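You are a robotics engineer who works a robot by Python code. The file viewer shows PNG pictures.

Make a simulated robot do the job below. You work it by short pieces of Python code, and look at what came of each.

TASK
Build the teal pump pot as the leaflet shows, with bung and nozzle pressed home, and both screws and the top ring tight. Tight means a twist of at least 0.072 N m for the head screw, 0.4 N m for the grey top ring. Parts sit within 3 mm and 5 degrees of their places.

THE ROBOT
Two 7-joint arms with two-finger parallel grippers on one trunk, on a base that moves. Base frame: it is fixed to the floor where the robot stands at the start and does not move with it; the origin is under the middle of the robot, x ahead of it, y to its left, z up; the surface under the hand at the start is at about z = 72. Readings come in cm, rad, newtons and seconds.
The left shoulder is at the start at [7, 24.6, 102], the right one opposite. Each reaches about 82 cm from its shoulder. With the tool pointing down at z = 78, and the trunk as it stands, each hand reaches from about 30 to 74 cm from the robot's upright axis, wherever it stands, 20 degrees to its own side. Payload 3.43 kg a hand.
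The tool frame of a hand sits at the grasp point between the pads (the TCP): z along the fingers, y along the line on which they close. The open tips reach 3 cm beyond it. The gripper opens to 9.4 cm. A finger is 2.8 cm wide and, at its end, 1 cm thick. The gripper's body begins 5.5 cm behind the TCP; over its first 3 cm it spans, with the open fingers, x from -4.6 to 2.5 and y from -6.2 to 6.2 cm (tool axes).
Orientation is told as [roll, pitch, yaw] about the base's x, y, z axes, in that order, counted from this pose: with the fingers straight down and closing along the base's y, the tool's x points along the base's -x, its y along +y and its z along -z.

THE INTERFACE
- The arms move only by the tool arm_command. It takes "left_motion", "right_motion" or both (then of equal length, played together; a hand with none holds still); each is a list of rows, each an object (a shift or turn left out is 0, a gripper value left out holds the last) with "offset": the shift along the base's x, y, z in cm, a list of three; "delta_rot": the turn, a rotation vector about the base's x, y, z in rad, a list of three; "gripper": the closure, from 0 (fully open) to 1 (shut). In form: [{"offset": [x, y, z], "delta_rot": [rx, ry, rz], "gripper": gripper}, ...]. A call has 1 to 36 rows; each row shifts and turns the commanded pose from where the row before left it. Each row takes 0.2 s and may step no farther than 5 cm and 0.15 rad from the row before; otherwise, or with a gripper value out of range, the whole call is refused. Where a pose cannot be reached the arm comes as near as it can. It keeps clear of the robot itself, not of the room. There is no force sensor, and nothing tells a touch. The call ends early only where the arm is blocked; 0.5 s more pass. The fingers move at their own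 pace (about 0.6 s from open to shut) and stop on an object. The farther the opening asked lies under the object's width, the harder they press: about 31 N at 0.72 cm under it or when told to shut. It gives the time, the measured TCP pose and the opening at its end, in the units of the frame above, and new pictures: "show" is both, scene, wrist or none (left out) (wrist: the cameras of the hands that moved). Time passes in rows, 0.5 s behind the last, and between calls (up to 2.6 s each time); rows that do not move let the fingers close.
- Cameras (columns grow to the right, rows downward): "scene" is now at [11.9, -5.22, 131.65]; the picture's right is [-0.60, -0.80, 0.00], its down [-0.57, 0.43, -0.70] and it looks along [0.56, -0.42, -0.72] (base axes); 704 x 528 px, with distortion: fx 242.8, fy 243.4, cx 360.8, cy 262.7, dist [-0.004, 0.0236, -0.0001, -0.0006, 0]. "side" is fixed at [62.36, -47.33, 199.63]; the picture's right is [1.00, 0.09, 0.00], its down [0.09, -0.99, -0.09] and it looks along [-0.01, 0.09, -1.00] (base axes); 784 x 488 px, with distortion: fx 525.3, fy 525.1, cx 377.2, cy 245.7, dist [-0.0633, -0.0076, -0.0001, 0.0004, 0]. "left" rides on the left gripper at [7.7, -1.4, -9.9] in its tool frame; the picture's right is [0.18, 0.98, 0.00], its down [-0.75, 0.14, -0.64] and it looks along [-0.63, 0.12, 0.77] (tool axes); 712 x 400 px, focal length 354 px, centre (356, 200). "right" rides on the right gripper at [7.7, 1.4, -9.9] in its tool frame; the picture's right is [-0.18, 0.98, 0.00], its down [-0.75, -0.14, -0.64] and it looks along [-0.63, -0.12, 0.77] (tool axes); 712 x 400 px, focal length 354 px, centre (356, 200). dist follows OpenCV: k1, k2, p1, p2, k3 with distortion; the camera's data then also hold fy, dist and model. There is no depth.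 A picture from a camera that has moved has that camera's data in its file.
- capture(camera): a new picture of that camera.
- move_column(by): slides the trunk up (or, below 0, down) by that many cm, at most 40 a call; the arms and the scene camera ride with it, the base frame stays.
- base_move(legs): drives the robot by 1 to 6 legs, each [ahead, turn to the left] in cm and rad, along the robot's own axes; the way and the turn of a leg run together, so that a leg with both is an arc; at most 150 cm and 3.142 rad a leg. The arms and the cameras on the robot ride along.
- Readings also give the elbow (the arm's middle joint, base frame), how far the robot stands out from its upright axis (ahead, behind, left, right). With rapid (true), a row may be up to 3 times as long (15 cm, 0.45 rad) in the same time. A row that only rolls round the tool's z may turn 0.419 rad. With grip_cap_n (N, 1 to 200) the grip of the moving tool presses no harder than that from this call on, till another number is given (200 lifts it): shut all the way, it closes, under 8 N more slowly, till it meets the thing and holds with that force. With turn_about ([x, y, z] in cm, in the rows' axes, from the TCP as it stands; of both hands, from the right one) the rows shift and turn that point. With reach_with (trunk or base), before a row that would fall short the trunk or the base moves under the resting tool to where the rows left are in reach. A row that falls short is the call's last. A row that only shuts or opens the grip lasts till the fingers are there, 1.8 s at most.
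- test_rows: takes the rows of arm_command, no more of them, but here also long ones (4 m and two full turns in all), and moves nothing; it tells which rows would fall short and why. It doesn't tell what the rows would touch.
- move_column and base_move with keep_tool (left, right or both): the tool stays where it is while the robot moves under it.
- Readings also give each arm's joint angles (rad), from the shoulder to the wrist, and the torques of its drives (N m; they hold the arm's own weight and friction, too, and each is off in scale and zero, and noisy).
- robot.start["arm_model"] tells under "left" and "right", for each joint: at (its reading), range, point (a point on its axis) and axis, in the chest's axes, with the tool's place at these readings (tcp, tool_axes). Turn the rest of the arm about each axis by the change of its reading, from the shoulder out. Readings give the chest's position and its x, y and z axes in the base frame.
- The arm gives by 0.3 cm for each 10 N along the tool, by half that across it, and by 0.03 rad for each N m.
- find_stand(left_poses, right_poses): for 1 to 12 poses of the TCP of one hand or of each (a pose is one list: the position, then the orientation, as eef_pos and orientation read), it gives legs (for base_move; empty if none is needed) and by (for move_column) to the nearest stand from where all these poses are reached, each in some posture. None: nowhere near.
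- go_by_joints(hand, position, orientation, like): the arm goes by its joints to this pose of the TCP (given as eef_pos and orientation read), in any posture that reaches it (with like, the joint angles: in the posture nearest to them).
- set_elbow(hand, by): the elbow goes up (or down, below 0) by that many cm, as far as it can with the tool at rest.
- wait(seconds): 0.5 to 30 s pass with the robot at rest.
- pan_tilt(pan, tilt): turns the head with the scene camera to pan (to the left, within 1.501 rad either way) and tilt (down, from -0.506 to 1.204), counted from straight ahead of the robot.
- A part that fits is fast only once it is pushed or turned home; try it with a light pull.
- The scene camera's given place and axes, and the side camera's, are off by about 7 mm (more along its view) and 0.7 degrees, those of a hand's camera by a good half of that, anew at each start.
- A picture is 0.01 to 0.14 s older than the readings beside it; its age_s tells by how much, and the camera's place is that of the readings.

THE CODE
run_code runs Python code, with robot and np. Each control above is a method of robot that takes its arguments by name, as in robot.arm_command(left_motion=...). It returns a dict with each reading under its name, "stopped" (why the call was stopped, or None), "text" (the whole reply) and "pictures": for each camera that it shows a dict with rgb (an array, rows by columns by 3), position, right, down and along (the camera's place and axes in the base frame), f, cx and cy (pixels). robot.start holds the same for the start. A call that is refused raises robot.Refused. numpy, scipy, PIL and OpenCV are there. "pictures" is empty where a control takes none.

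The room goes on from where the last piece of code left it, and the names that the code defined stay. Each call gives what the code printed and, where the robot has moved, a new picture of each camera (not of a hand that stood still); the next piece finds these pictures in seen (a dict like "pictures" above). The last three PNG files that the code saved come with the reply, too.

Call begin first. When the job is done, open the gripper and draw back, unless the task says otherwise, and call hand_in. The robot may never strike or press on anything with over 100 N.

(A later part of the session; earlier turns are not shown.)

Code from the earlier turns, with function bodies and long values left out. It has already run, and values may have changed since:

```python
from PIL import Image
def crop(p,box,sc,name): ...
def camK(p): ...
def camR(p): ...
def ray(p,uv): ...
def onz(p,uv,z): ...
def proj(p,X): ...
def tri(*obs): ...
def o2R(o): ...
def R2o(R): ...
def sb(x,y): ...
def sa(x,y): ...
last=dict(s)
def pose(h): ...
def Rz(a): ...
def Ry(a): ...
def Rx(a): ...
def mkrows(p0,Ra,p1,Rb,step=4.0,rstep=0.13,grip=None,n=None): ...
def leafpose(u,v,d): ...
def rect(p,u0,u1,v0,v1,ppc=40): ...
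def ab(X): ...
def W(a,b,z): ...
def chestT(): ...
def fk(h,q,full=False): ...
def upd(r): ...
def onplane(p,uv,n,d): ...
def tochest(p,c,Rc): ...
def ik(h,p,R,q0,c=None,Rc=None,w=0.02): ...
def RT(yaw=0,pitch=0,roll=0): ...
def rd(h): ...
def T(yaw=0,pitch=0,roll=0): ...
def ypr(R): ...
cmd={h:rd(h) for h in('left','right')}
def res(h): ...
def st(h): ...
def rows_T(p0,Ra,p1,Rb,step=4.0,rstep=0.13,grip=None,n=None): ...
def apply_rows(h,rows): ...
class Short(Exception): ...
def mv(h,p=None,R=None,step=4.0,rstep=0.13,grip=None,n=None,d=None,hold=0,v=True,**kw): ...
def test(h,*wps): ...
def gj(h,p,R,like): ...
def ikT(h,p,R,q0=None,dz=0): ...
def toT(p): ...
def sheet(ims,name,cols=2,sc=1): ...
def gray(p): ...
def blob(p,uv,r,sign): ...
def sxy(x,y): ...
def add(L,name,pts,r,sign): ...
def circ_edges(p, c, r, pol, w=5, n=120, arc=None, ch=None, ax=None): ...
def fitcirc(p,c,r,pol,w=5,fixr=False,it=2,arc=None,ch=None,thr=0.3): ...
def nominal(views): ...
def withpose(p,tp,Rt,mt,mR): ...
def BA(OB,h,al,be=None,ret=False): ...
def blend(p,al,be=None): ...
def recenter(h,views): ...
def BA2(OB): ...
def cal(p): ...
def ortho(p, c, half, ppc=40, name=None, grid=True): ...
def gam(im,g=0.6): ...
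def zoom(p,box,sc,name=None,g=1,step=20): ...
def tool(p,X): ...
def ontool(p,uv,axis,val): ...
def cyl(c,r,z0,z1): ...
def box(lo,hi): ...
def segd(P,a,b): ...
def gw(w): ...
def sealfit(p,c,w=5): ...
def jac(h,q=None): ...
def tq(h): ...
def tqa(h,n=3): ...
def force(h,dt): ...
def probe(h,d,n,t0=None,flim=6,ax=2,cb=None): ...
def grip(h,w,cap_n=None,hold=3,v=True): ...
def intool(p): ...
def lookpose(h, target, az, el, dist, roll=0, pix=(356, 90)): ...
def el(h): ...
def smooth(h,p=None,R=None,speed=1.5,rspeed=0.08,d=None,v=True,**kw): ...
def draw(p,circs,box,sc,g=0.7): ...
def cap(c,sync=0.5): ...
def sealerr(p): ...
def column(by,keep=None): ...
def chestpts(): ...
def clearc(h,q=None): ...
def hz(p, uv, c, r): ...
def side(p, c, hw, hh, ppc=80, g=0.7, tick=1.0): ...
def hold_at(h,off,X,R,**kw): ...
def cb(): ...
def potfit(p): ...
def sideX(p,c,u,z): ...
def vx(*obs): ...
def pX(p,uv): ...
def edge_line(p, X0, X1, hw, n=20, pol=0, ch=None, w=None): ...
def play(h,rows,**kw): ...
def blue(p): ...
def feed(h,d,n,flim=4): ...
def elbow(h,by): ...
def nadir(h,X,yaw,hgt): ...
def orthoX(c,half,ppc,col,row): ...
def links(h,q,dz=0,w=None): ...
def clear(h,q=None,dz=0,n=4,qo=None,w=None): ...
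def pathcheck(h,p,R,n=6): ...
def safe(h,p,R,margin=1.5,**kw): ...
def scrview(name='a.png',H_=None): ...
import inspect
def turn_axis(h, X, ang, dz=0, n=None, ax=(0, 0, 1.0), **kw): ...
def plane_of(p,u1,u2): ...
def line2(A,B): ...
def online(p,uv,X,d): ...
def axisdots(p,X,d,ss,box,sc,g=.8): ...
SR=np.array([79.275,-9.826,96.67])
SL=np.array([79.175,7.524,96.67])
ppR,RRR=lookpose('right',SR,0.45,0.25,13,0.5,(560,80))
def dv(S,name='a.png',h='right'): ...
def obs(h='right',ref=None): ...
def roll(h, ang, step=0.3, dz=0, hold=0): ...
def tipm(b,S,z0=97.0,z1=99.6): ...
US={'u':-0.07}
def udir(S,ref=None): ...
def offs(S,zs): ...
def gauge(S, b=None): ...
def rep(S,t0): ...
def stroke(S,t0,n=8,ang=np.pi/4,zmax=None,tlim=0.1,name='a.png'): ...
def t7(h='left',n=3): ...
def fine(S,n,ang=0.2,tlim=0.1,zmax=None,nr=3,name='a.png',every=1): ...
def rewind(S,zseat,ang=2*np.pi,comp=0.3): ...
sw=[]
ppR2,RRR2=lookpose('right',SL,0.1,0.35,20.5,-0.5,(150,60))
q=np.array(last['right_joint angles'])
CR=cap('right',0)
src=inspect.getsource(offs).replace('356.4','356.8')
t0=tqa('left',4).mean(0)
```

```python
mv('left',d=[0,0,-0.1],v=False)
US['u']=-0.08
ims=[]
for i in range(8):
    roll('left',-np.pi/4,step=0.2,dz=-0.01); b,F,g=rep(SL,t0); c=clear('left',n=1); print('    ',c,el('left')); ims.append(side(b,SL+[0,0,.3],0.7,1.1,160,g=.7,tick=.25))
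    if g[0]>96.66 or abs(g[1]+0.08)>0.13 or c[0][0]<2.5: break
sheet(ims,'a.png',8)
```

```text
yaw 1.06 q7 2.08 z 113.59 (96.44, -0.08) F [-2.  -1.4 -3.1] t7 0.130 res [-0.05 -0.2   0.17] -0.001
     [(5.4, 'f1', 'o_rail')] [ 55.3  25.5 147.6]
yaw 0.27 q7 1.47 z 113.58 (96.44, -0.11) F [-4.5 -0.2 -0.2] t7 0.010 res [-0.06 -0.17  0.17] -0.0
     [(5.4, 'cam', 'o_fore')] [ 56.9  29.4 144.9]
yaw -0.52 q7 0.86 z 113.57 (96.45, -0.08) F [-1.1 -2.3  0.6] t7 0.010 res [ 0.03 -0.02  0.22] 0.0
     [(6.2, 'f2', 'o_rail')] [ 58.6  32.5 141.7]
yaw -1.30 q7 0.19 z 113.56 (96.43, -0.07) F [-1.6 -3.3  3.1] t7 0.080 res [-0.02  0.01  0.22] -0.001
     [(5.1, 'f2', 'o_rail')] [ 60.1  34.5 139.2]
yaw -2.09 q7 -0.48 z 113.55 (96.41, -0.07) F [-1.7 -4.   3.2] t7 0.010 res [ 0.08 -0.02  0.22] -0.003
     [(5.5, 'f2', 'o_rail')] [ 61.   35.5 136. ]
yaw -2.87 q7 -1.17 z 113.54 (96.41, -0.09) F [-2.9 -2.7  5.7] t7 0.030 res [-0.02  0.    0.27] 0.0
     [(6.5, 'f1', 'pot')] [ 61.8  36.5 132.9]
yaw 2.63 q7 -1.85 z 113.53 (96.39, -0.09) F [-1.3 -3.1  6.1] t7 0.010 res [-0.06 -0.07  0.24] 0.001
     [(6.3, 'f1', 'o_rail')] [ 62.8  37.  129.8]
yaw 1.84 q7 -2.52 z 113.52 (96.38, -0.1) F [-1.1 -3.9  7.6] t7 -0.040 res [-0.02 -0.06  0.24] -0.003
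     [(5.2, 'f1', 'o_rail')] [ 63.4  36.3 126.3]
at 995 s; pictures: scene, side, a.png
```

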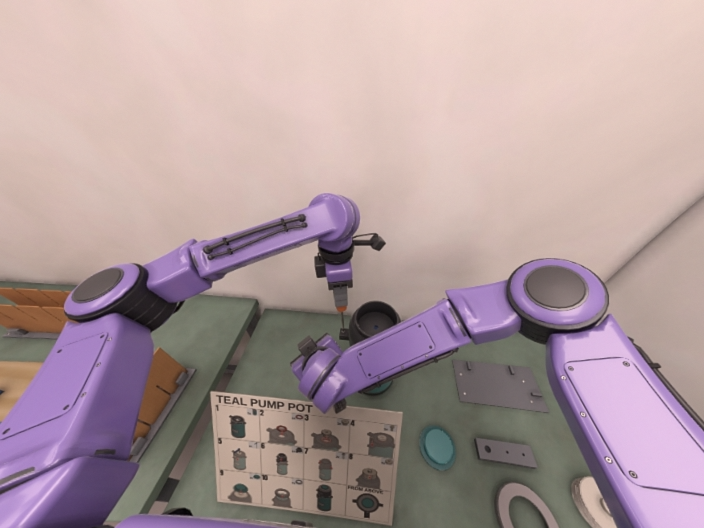

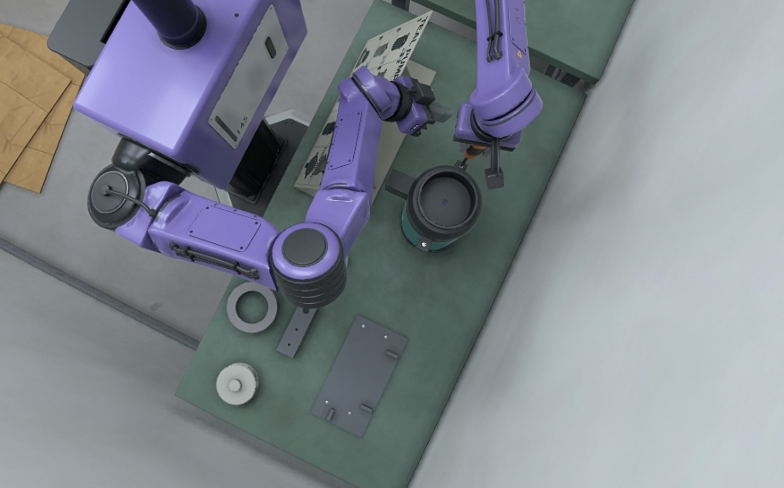

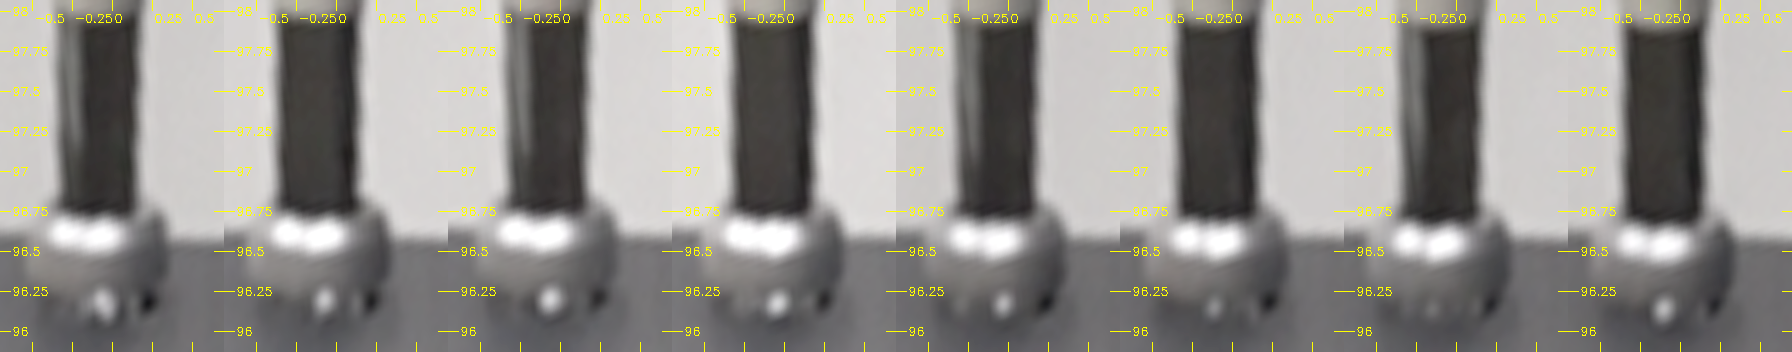

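```python
US['u']=-0.085
zs_=96.38
for k in range(2):
    t0,g=rewind(SL,zs_,comp=0.3)
    if g[0]>zs_+0.17: print('not seated'); break
    o=stroke(SL,t0,zmax=zs_+0.09,tlim=0.14)
    if len(o)<8: break
    zs_=np.mean([x[0] for x in o[-2:]])-0.005
print(zs_)
```

```text
tip z 97.43 du 0.004 dy 0.081 (w 9.7 px) -> d [-0.085 -0.012]
tip z 97.44 du 0.024 dy 0.061 (w 9.0 px) -> d [-0.054 -0.028]
free t7 0.027
(96.56, -0.12)
yaw 1.84 q7 2.62 z 113.37 (96.38, -0.08) F [ 0.7  0.  -5.9] t7 0.040 res [-0.04 -0.12  0.3 ] -0.003
yaw 1.06 q7 2.04 z 113.36 (96.37, -0.05) F [-1.4 -1.7 -6.5] t7 0.010 res [ 0.05 -0.14  0.37] 0.002
yaw 0.27 q7 1.44 z 113.35 (96.37, -0.07) F [-2.4 -1.  -2.8] t7 0.060 res [0.12 0.05 0.24] -0.0
yaw -0.52 q7 0.83 z 113.34 (96.34, -0.05) F [-2.3 -1.9 -1.1] t7 0.030 res [0.08 0.07 0.24] 0.001
yaw -1.30 q7 0.17 z 113.33 (96.35, -0.08) F [-2.6 -3.1  0.3] t7 0.030 res [0.14 0.11 0.24] 0.001
yaw -2.09 q7 -0.49 z 113.32 (96.33, -0.04) F [-4.1 -4.   3.4] t7 -0.010 res [-0.05 -0.16  0.31] -0.0
yaw -2.87 q7 -1.17 z 113.31 (96.32, -0.09) F [-2.1 -3.7  4.1] t7 -0.050 res [-0.02 -0.11  0.31] -0.001
yaw 2.63 q7 -1.87 z 113.30 (96.3, -0.08) F [-3.7 -2.5  7. ] t7 0.060 res [-0.01 -0.01  0.32] -0.0
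yaw 1.84 q7 -2.55 z 113.29 (96.3, -0.07) F [-3.  -3.9  7.8] t7 0.010 res [-0.13  0.06  0.39] 0.002
tip z 97.40 du 0.016 dy 0.016 (w 9.0 px) -> d [-0.009 -0.017]
free t7 0.045
(96.31, -0.06)
yaw 1.84 q7 2.57 z 113.08 (96.27, -0.07) F [  0.8   0.3 -10.2] t7 -0.050 res [-0.11 -0.04  0.57] -0.003
yaw 1.06 q7 2.00 z 113.07 (96.26, -0.01) F [-1.3 -2.4 -8.9] t7 0.030 res [-0.05 -0.05  0.62] 0.001
yaw 0.27 q7 1.41 z 113.06 (96.23, -0.07) F [-3.6 -2.3 -7.3] t7 0.040 res [-0.06 -0.11  0.62] 0.001
yaw -0.52 q7 0.79 z 113.05 (96.22, -0.08) F [-3.7 -2.6 -1.9] t7 -0.020 res [-0.2  -0.17  0.59] 0.0
yaw -1.30 q7 0.15 z 113.04 (96.21, -0.04) F [-2.9 -2.8  0.6] t7 0.010 res [-0.19 -0.15  0.59] 0.002
yaw -2.09 q7 -0.52 z 113.03 (96.2, -0.06) F [-1.8 -5.4  1.3] t7 0.020 res [ 0.01 -0.01  0.67] 0.001
yaw -2.87 q7 -1.20 z 113.02 (96.2, -0.07) F [-1.8 -3.8  3. ] t7 0.080 res [-0.01 -0.02  0.58] 0.0
yaw 2.63 q7 -1.88 z 113.01 (96.2, -0.05) F [-2.9 -5.   4. ] t7 0.020 res [-0.04 -0.05  0.58] -0.0
yaw 1.84 q7 -2.58 z 113.00 (96.18, -0.05) F [-1.3 -6.2  4.5] t7 0.010 res [-0.05 -0.04  0.58] 0.002
96.185
at 1037 s; pictures: scene, side, a.png
```

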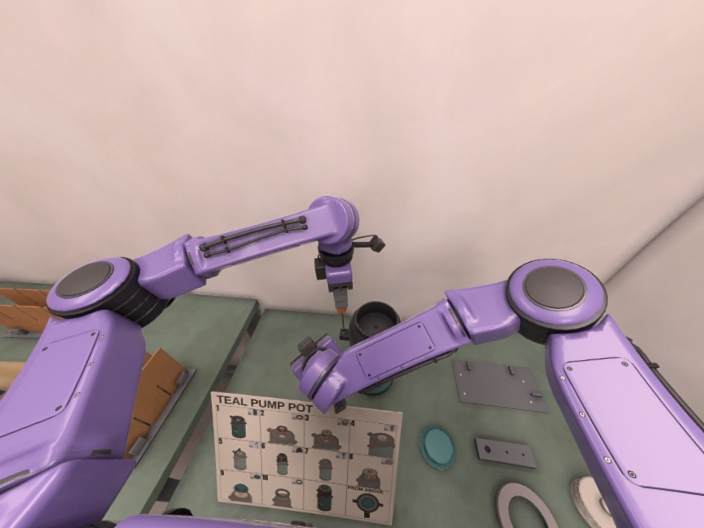

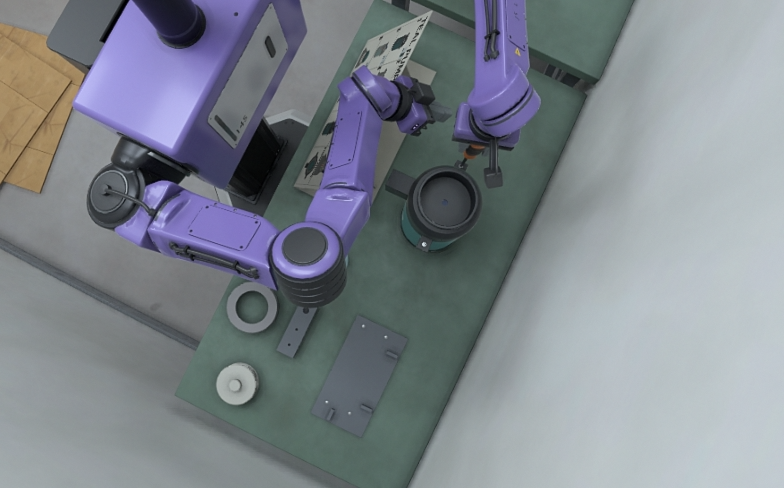

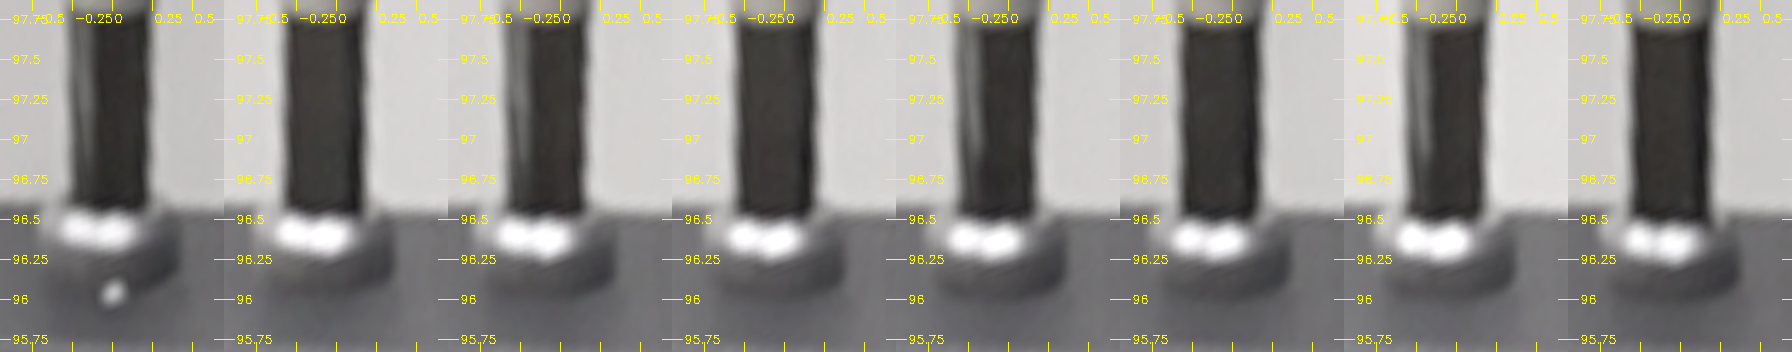

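```python
def fine2(S,n,ang,zmax,m3=-0.085,one=-0.15,name='a.png',hist=None):
    ims=[]; out=[] if hist is None else hist
    for i in range(n):
        roll('left',-ang,step=0.1,dz=-0.08*ang/(2*np.pi)); t=tq('left')[6]; b=obs(); g=gauge(S,b); out.append(t)
        print('yaw %.2f q7 %.2f'%(ypr(cmd['left'][1])[0],last['left_joint angles'][6]),g,'t7 %.2f m3 %.3f'%(t,np.mean(out[-3:])))
        ims.append(side(b,S+[0,0,.1],0.7,1.1,160,g=.7,tick=.25))
        if g[0]>zmax or abs(g[1]-US['u'])>0.14 or t<one or (len(out)>2 and np.mean(out[-3:])<m3) or last['left_joint angles'][6]<-2.7: print('stop'); break
    sheet(ims[-8:],name,8); return out
US['u']=-0.07
t0,g=rewind(SL,96.19,comp=0.25)
if g[0]<96.33: H4=fine2(SL,24,np.pi/12,96.29,m3=-0.06,one=-0.12)
```

```text
tip z 97.15 du -0.019 dy 0.038 (w 8.6 px) -> d [-0.05   0.014]
free t7 0.035
(96.32, -0.06)
yaw 1.84 q7 2.54 z 112.99 (96.18, -0.06) F [ 0.5 -0.2 -6.9] t7 -0.030 res [-0.06 -0.03  0.57] -0.004
yaw 1.58 q7 2.35 (96.18, -0.06) t7 -0.01 m3 -0.010
yaw 1.32 q7 2.16 (96.18, -0.07) t7 0.01 m3 0.000
yaw 1.06 q7 1.96 (96.16, -0.1) t7 0.05 m3 0.017
yaw 0.79 q7 1.78 (96.17, -0.03) t7 0.04 m3 0.033
yaw 0.53 q7 1.57 (96.16, -0.06) t7 0.01 m3 0.033
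yaw 0.27 q7 1.38 (96.15, -0.07) t7 0.01 m3 0.020
yaw 0.01 q7 1.17 (96.16, -0.05) t7 -0.01 m3 0.003
yaw -0.25 q7 0.98 (96.15, -0.1) t7 0.00 m3 0.000
yaw -0.52 q7 0.76 (96.14, -0.04) t7 0.00 m3 -0.003
yaw -0.78 q7 0.56 (96.15, -0.04) t7 -0.02 m3 -0.007
yaw -1.04 q7 0.35 (96.13, -0.06) t7 -0.01 m3 -0.010
yaw -1.30 q7 0.14 (96.14, -0.05) t7 -0.01 m3 -0.013
yaw -1.56 q7 -0.09 (96.14, -0.05) t7 0.05 m3 0.010
yaw -1.82 q7 -0.30 (96.13, -0.07) t7 -0.01 m3 0.010
yaw -2.09 q7 -0.53 (96.13, -0.07) t7 0.01 m3 0.017
yaw -2.35 q7 -0.76 (96.14, -0.03) t7 0.01 m3 0.003
yaw -2.61 q7 -0.97 (96.13, -0.04) t7 -0.06 m3 -0.013
yaw -2.87 q7 -1.21 (96.13, -0.05) t7 -0.02 m3 -0.023
yaw -3.13 q7 -1.44 (96.11, -0.05) t7 0.05 m3 -0.010
yaw 2.89 q7 -1.67 (96.12, -0.04) t7 -0.06 m3 -0.010
yaw 2.63 q7 -1.90 (96.11, -0.03) t7 -0.05 m3 -0.020
yaw 2.36 q7 -2.14 (96.12, -0.04) t7 -0.03 m3 -0.047
yaw 2.10 q7 -2.36 (96.11, -0.02) t7 -0.03 m3 -0.037
yaw 1.84 q7 -2.60 (96.11, -0.06) t7 -0.07 m3 -0.043
at 1073 s; pictures: scene, side, a.png
```

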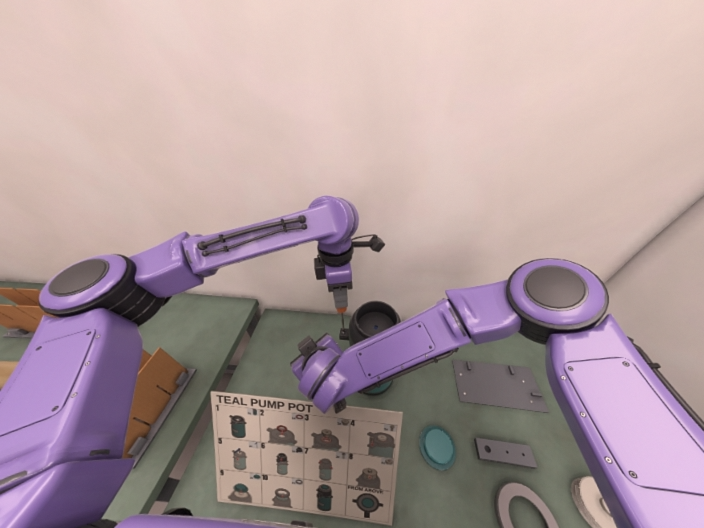

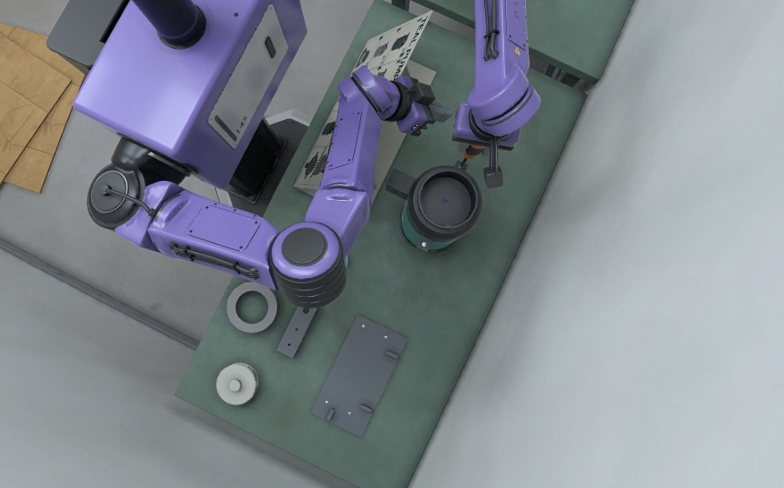

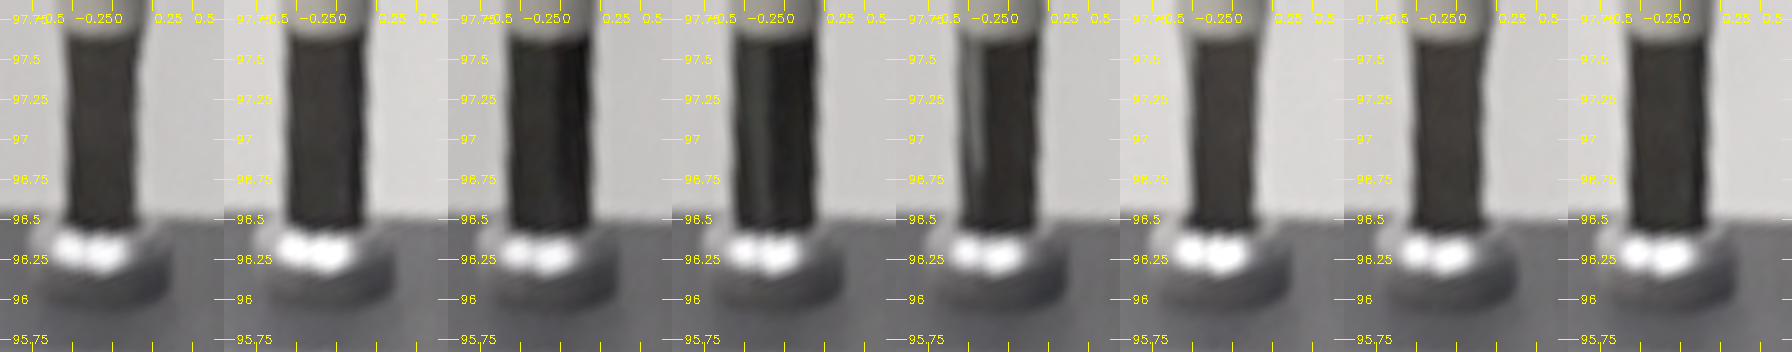

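```python
US['u']=-0.05
t0,g=rewind(SL,96.11,comp=0.3)
if g[0]<96.24: H5=fine2(SL,24,0.1,96.21,m3=-0.115,one=-0.16)
```

```text
tip z 97.10 du 0.110 dy 0.018 (w 10.4 px) -> d [ 0.032 -0.108]
tip z 97.11 du 0.006 dy 0.012 (w 7.6 px) -> d [-0.01  -0.007]
free t7 0.043
(96.19, -0.06)
yaw 1.84 q7 2.52 z 112.81 (96.13, -0.06) F [ 0.8 -0.1 -6.6] t7 -0.050 res [-0.06 -0.08  0.71] -0.005
yaw 1.74 q7 2.44 (96.12, -0.04) t7 -0.05 m3 -0.050
yaw 1.64 q7 2.37 (96.12, -0.05) t7 -0.02 m3 -0.035
yaw 1.54 q7 2.29 (96.11, -0.03) t7 -0.01 m3 -0.027
yaw 1.44 q7 2.21 (96.1, -0.03) t7 -0.12 m3 -0.050
yaw 1.34 q7 2.16 (96.1, -0.02) t7 -0.06 m3 -0.063
yaw 1.24 q7 2.08 (96.11, 0.01) t7 -0.07 m3 -0.083
yaw 1.14 q7 2.01 (96.1, -0.03) t7 -0.07 m3 -0.067
yaw 1.04 q7 1.93 (96.1, -0.05) t7 -0.03 m3 -0.057
yaw 0.94 q7 1.85 (96.1, -0.03) t7 0.02 m3 -0.027
yaw 0.84 q7 1.78 (96.1, -0.03) t7 -0.07 m3 -0.027
yaw 0.74 q7 1.70 (96.11, -0.03) t7 -0.06 m3 -0.037
yaw 0.64 q7 1.62 (96.11, -0.02) t7 -0.12 m3 -0.083
yaw 0.54 q7 1.56 (96.08, -0.06) t7 -0.02 m3 -0.067
yaw 0.44 q7 1.49 (96.11, -0.04) t7 -0.13 m3 -0.090
yaw 0.34 q7 1.41 (96.1, -0.03) t7 -0.11 m3 -0.087
yaw 0.24 q7 1.33 (96.1, -0.06) t7 -0.13 m3 -0.123
stop
at 1095 s; pictures: scene, left, side, a.png
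```

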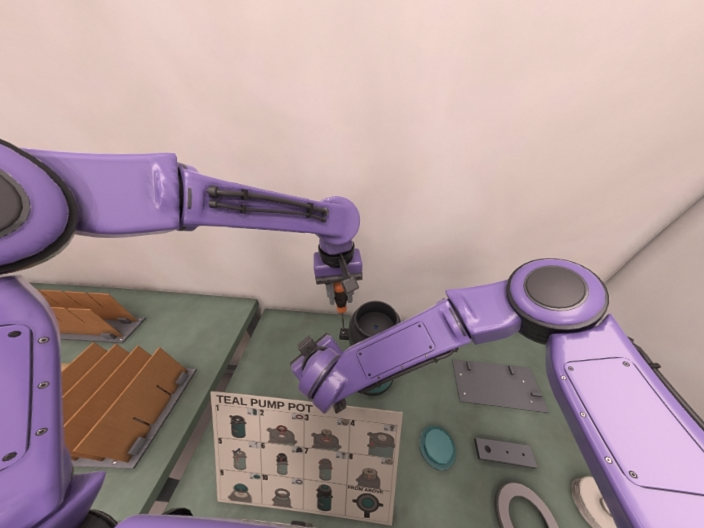

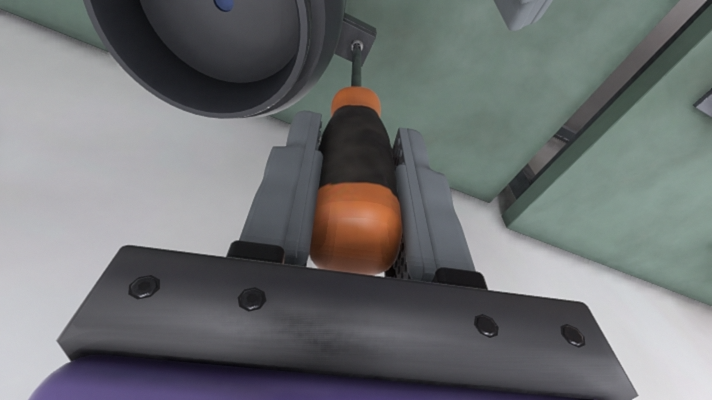

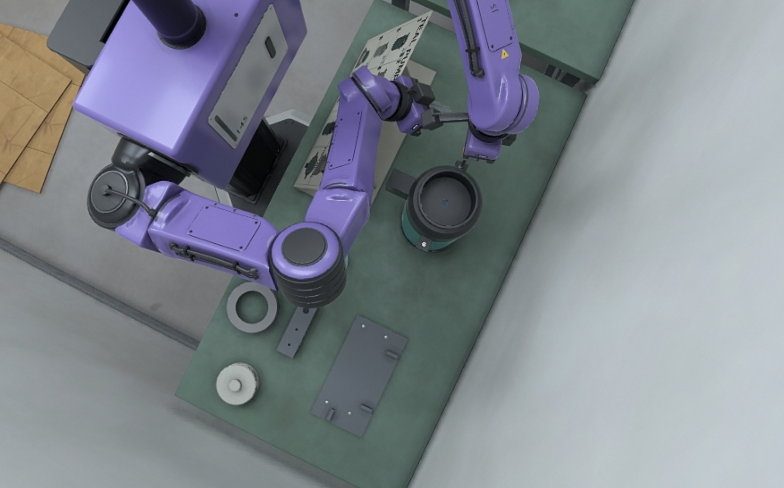

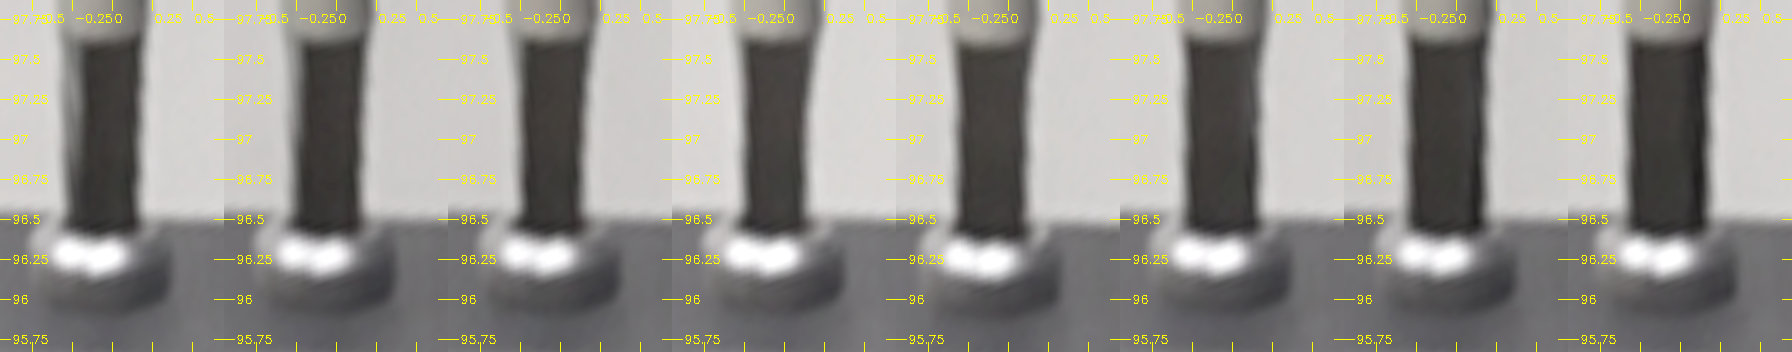

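```python
v=[]
for i in range(14):
    roll('left',-0.04,step=0.05); v.append(float(tq('left')[6]))
    if v[-1]<-0.165 or (len(v)>1 and np.mean(v[-2:])<-0.145): break
print(v,gauge(SL),ypr(cmd['left'][1])[0])
```

```text
[-0.09, -0.19] (96.09, -0.04) 0.16100879532502022
at 1096 s; pictures: scene, left, side
```

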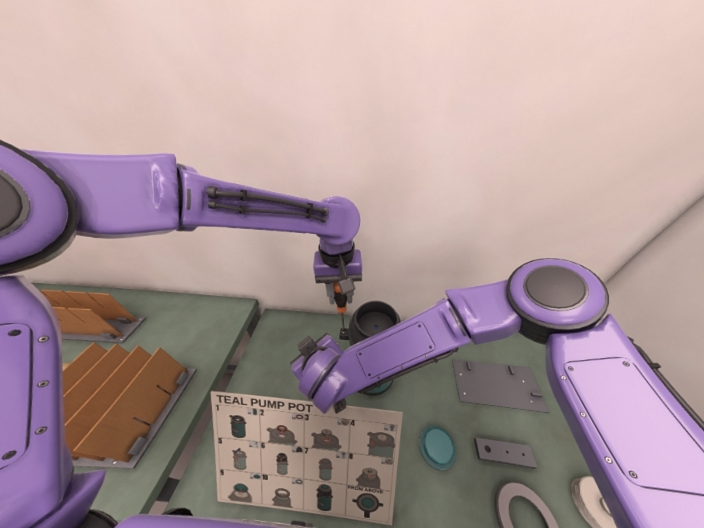

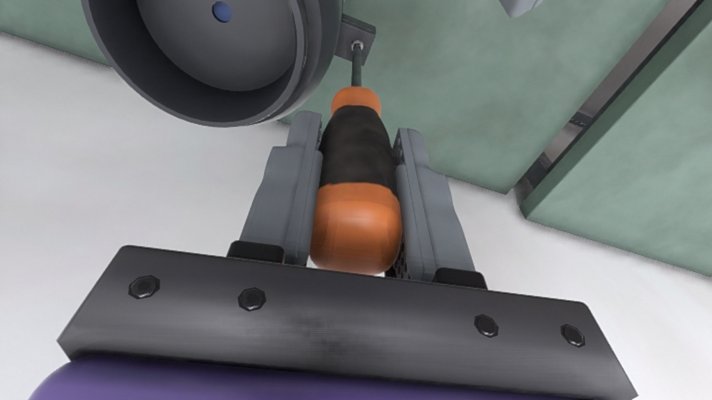

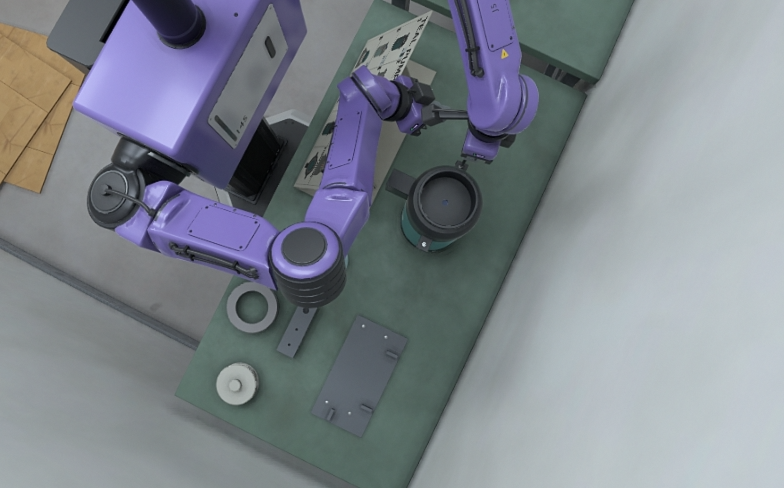

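```python
v=[]
for i in range(3):
    roll('left',-0.025,step=0.05); v.append(float(tq('left')[6]))
    if v[-1]<-0.17: break
print(v,gauge(SL))
roll('left',0.02,step=0.05)
smooth('left',d=[0,0,2.0],speed=0.35)
a,b=dv(SL)
cmd['left']=(cmd['left'][0]+[0,0,res('left')[0][2]],cmd['left'][1])
smooth('left',d=[0,0.5,8.3],speed=2)
```

```text
[-0.13, -0.13, -0.18] (96.11, -0.05)
l cmd [ 79.3    7.57 114.79] ypr [ 0.106 -0.002  0.001] res [ 0.02 -0.01  0.26] [-0.001 -0.005 -0.004] w 3.0 q [ 2.54  0.22  0.65  1.7  -0.22 -1.31  1.23]
l cmd [ 79.3    8.07 123.35] ypr [ 0.106 -0.002  0.001] res [ 0.01 -0.07  0.2 ] [-0.001 -0.003 -0.004] w 3.0 q [ 2.64  0.24  0.69  1.59 -0.04 -1.56  1.27]
at 1102 s; pictures: scene, left, side, a.png
```

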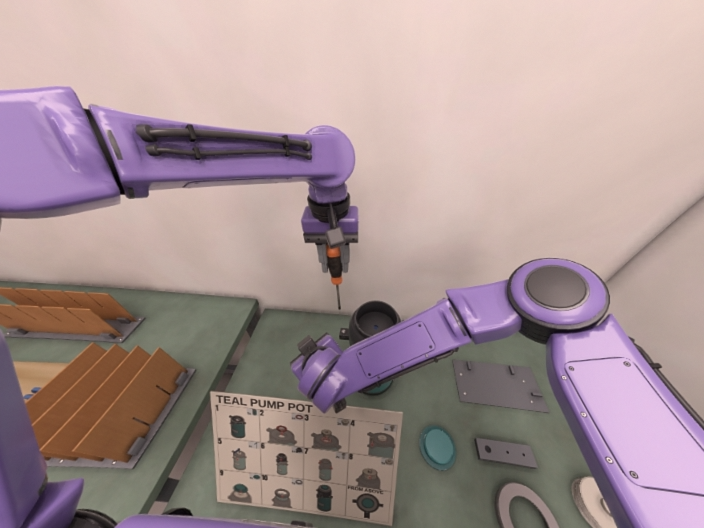

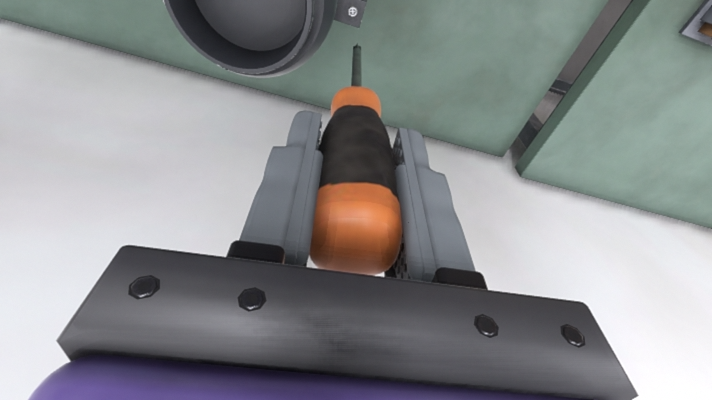

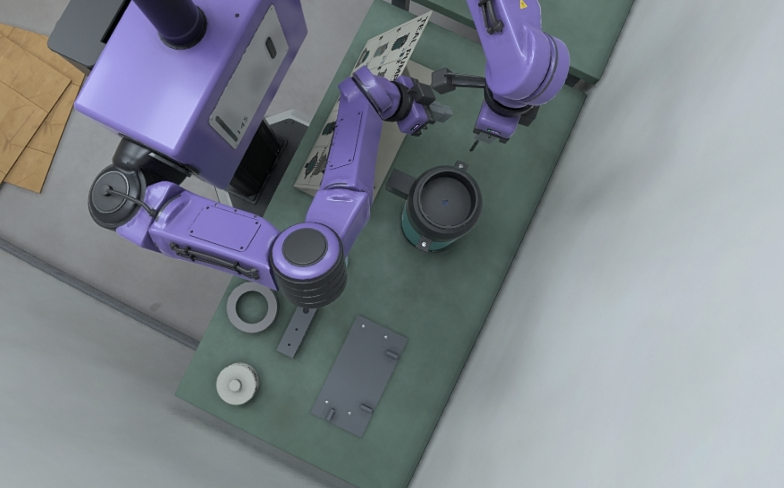

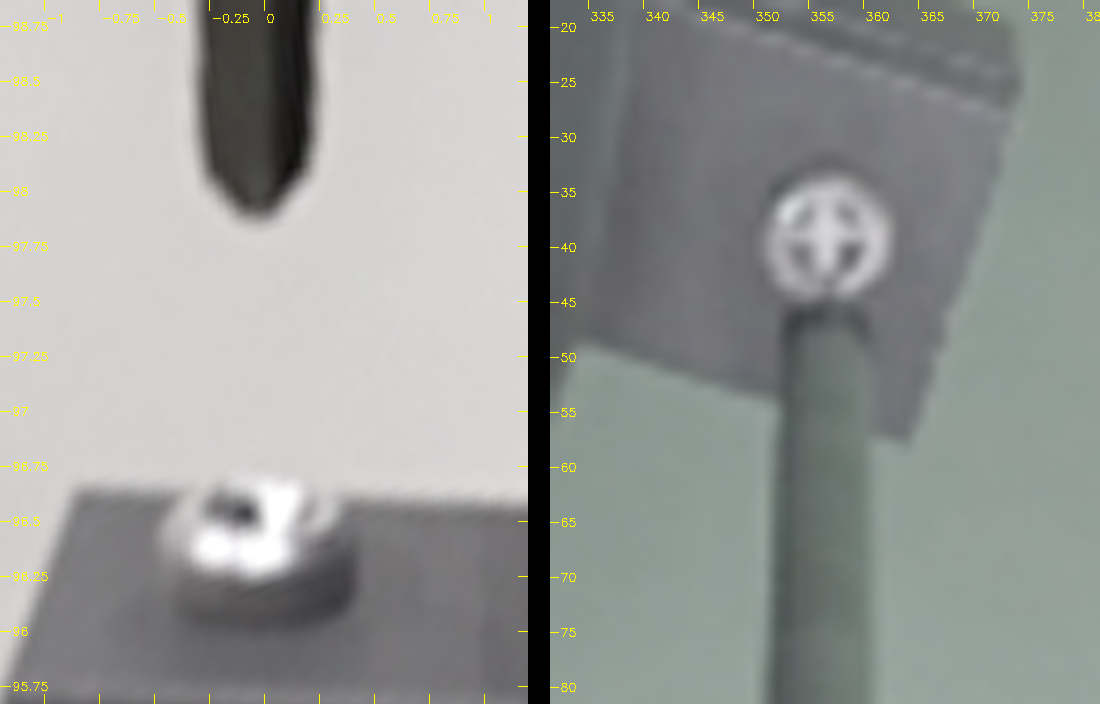

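```python
cap('right',0.8); cap('left',0.8)
safe('right',ppR2+[-1,0,6],RRR2)
safe('right',(68,4,111),T(1.0,-0.7,-0.3))
safe('right',(70,-8,112),T(0.9,-0.45,-0.2))
safe('right',(77,-22,107),T(0.4,-0.35,0.0))
safe('right',ppR+[-2,-7,3],RRR)
safe('right',ppR,RRR)
safe('left',(79.3,-10.6,123.5),T(0.3))
roll('left',0.75)
smooth('left',(79.28,-10.0,117.5),speed=2)
smooth('left',(79.25,-9.87,114.7),speed=1)
CR=cap('right',0)
a,b=dv(SR)
```

```text
r cmd [ 69.37  13.31 108.13] ypr [ 0.997 -0.763 -0.298] res [-0.02 -0.04  0.04] [ 0.004 -0.004  0.003] w 0.0 q [ 1.96  0.04  1.25  2.04 -1.89 -1.28  1.78]
   path ((4.1, 'cam', 'leaf'), 0.17, 0.0) now [(8.5, 'wrist', 'chest'), (9.0, 'cam', 'leaf')] [ 64.5 -24.1 134.9]
r cmd [ 68.   4. 111.] ypr [ 1.  -0.7 -0.3] res [-0.24 -0.07  0.13] [ 0.003 -0.003  0.008] w 0.0 q [ 2.08  0.36  1.25  2.34 -1.78 -1.28  1.68]
   path ((6.4, 'f2', 'pot'), 1.0, 0.0) now [(6.5, 'f2', 'pot'), (7.2, 'f1', 'pot')] [ 62.2 -34.  137.3]
r cmd [ 70.  -8. 112.] ypr [ 0.9  -0.45 -0.2 ] res [-0.21 -0.28 -0.09] [ 0.005 -0.004  0.004] w 0.0 q [ 2.18  0.79  1.19  2.4  -1.34 -1.28  1.16]
   path ((5.4, 'f2', 'pot'), 0.5, 0.0) now [(6.8, 'f1', 'pot'), (6.8, 'f2', 'pot')] [ 56.2 -44.6 136. ]
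r cmd [ 77. -22. 107.] ypr [ 0.4  -0.35 -0.  ] res [-0.14 -0.04 -0.08] [ 0.004 -0.     0.007] w 0.0 q [ 2.1   1.13  1.01  2.21 -1.29 -1.29  1.03]
   path ((6.4, 'f1', 'pot'), 0.17, 0.0) now [(12.3, 'f1', 'pot'), (12.9, 'upper', 'rwall')] [ 50.9 -51.3 130.6]
r cmd [ 78.21 -24.16  99.01] ypr [-0.363 -0.616  0.399] res [-0.04 -0.1   0.  ] [ 0.002 -0.008 -0.   ] w 0.0 q [ 1.84  1.29  0.91  2.32 -2.26 -0.93  1.92]
   path ((10.8, 'f1', 'pot'), 0.67, 0.0) now [(10.8, 'upper', 'rwall'), (11.0, 'f1', 'pot')] [ 47.6 -53.3 125.1]
r cmd [ 80.21 -17.16  96.01] ypr [-0.363 -0.616  0.399] res [-0.1  -0.17  0.09] [-0.    -0.006  0.003] w 0.0 q [ 1.7   0.96  0.99  2.19 -2.34 -1.02  2.22]
   path ((4.0, 'f1', 'pot'), 1.0, 0.0) now [(4.0, 'f1', 'pot'), (4.7, 'rail', 'pot')] [ 55.6 -48.4 124.9]
l cmd [ 79.3 -10.6 123.5] ypr [0.3 0.  0. ] res [-0.06  0.02 -0.32] [0.003 0.004 0.001] w 3.0 q [ 2.46 -0.26  0.82  1.06  0.2  -1.73  1.68]
   path ((10.9, 'f2', 'o_wrist'), 1.0, 0.0) now [(10.5, 'f2', 'o_wrist'), (11.5, 'fore', 'chest')] [ 56.4  13.4 144.2]
l cmd [ 79.28 -10.   117.5 ] ypr [1.05 0.   0.  ] res [-0.03 -0.1  -0.09] [ 0.001  0.003 -0.004] w 3.0 q [ 2.42 -0.25  0.78  1.2   0.09 -1.52  2.35]
l cmd [ 79.25  -9.87 114.7 ] ypr [1.05 0.   0.  ] res [ 0.06 -0.05 -0.09] [ 0.003  0.002 -0.004] w 3.0 q [ 2.4  -0.26  0.76  1.24  0.05 -1.44  2.32]
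at 1115 s; pictures: scene, right, left, side, a.png
```

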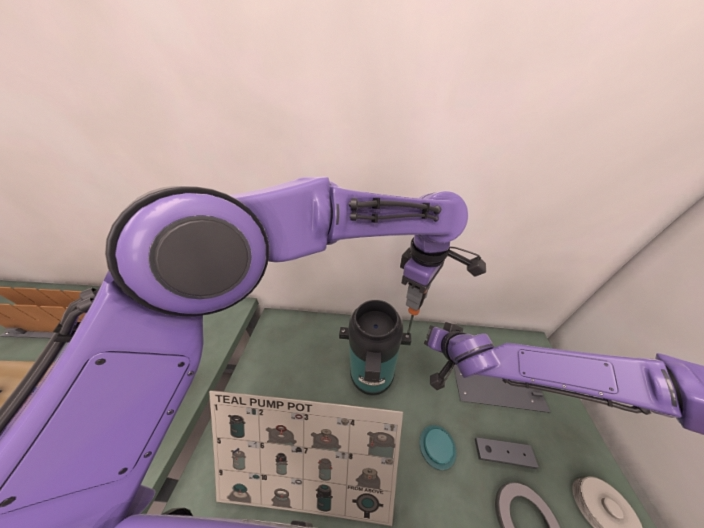

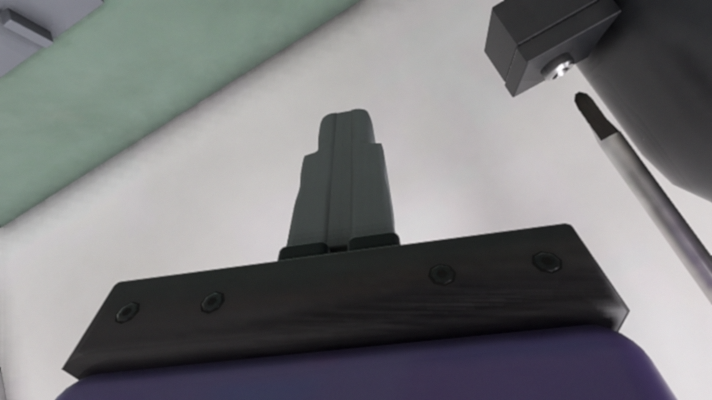

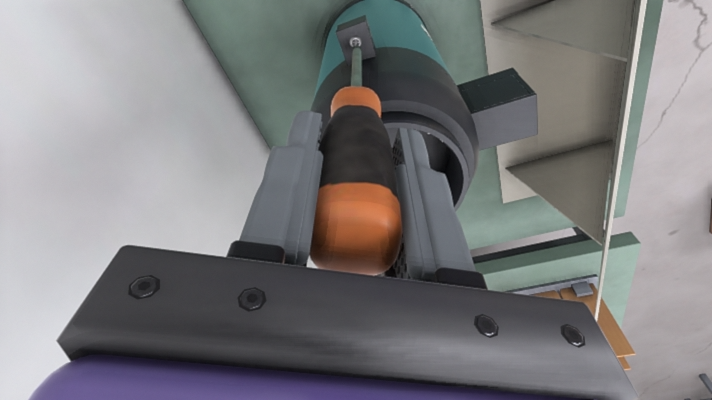

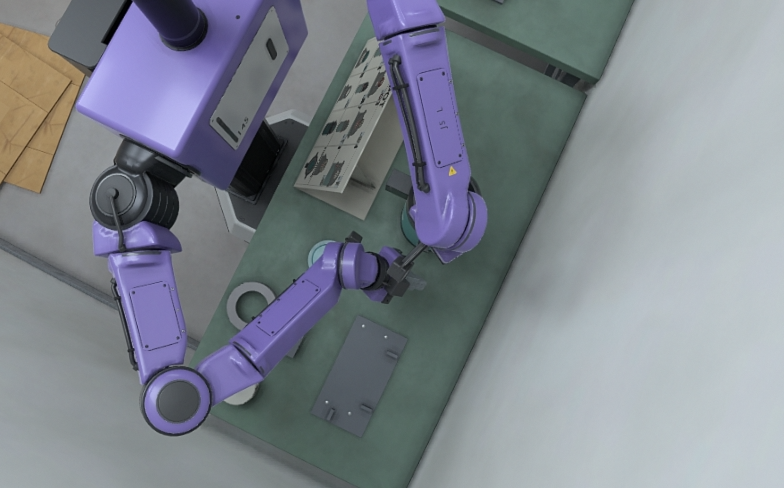

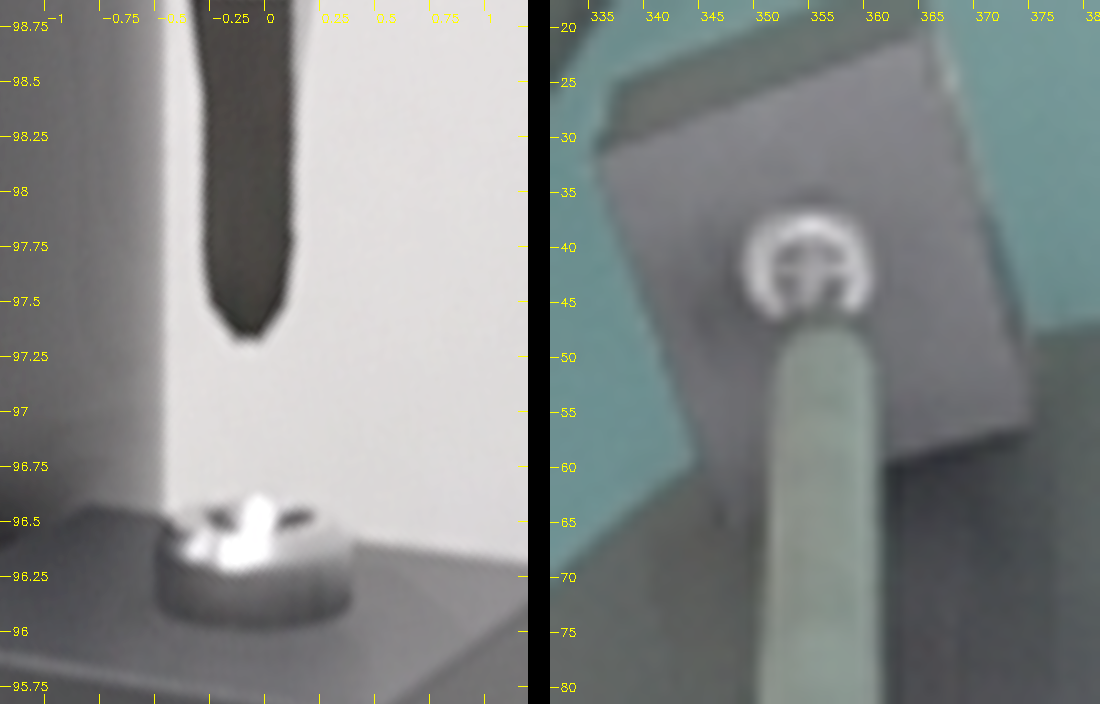

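```python
US['u']=-0.045
roll('left',0.1)
mv('left',d=[0.07,0,-0.2],hold=1,v=False)
for i in range(4):
    d,zt,a,b=offs(SR,96.5)
    if np.linalg.norm(d)<0.07 or i==3: break
    mv('left',d=np.clip(d*0.6,-.1,.1),hold=1,v=False)
t0=tqa('left',4).mean(0); print(gauge(SR))
smooth('left',d=[0,0,96.4-zt],speed=0.3,v=False)
F=probe('left',[0,0,-0.1],8,t0=t0,flim=7,cb=lambda:gauge(SR))
v=[]
if gauge(SR)[0]<96.3:
  for i in range(10):
    roll('left',-0.035,step=0.05); v.append((round(float(ypr(cmd['left'][1])[0]),2),float(tq('left')[6]),gauge(SR)[0]))
    if v[-1][1]<-0.15 or (len(v)>1 and v[-1][1]+v[-2][1]<-0.24): break
print(v)
a,b=dv(SR)
```

```text
tip z 97.26 du -0.066 dy -0.000 (w 10.9 px) -> d [0.02  0.084]
tip z 97.18 du 0.034 dy -0.092 (w 11.5 px) -> d [0.097 0.01 ]
tip z 97.19 du -0.040 dy 0.007 (w 11.3 px) -> d [0.003 0.046]
(97.2, -0.01)
[ 79.39  -9.81 113.61] res [-0.11 -0.04  0.02] F [ 1.6 -0.4 -1.9] [-0.92 -0.14 -0.68 -0.38 -0.04  0.1  -0.02] (96.44, -0.09)
[ 79.39  -9.81 113.51] res [ 0.05 -0.02 -0.02] F [ 0.5 -0.5 -0.3] [ 0.2   0.49 -0.16  0.69  0.04  0.26 -0.01] (96.3, -0.03)
[ 79.39  -9.81 113.41] res [ 0.04 -0.    0.07] F [ 1.7 -1.  -4.7] [-2.04 -0.52 -0.7   0.83  0.    0.26 -0.01] (96.29, -0.03)
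[ 79.39  -9.81 113.31] res [ 0.03 -0.01  0.3 ] F [ 1.4 -0.2 -4.3] [-1.48 -0.38 -0.97  1.37 -0.1   0.22  0.03] (96.22, -0.03)
[ 79.39  -9.81 113.21] res [ 0.   -0.02  0.4 ] F [ 0.9 -0.8 -5.9] [-1.92 -1.33 -0.7   2.08 -0.05  0.29  0.  ] (96.22, -0.03)
[ 79.39  -9.81 113.11] res [ 0.   -0.05  0.38] F [  0.8  -0.7 -10. ] [-4.52 -1.54 -0.6   3.   -0.03  0.2   0.11] (96.19, -0.02)
[(1.12, -0.02, 96.2), (1.08, -0.02, 96.2), (1.05, -0.01, 96.19), (1.01, -0.01, 96.19), (0.98, -0.04, 96.19), (0.94, -0.23, 96.19)]
at 1127 s; pictures: scene, left, side, a.png
```

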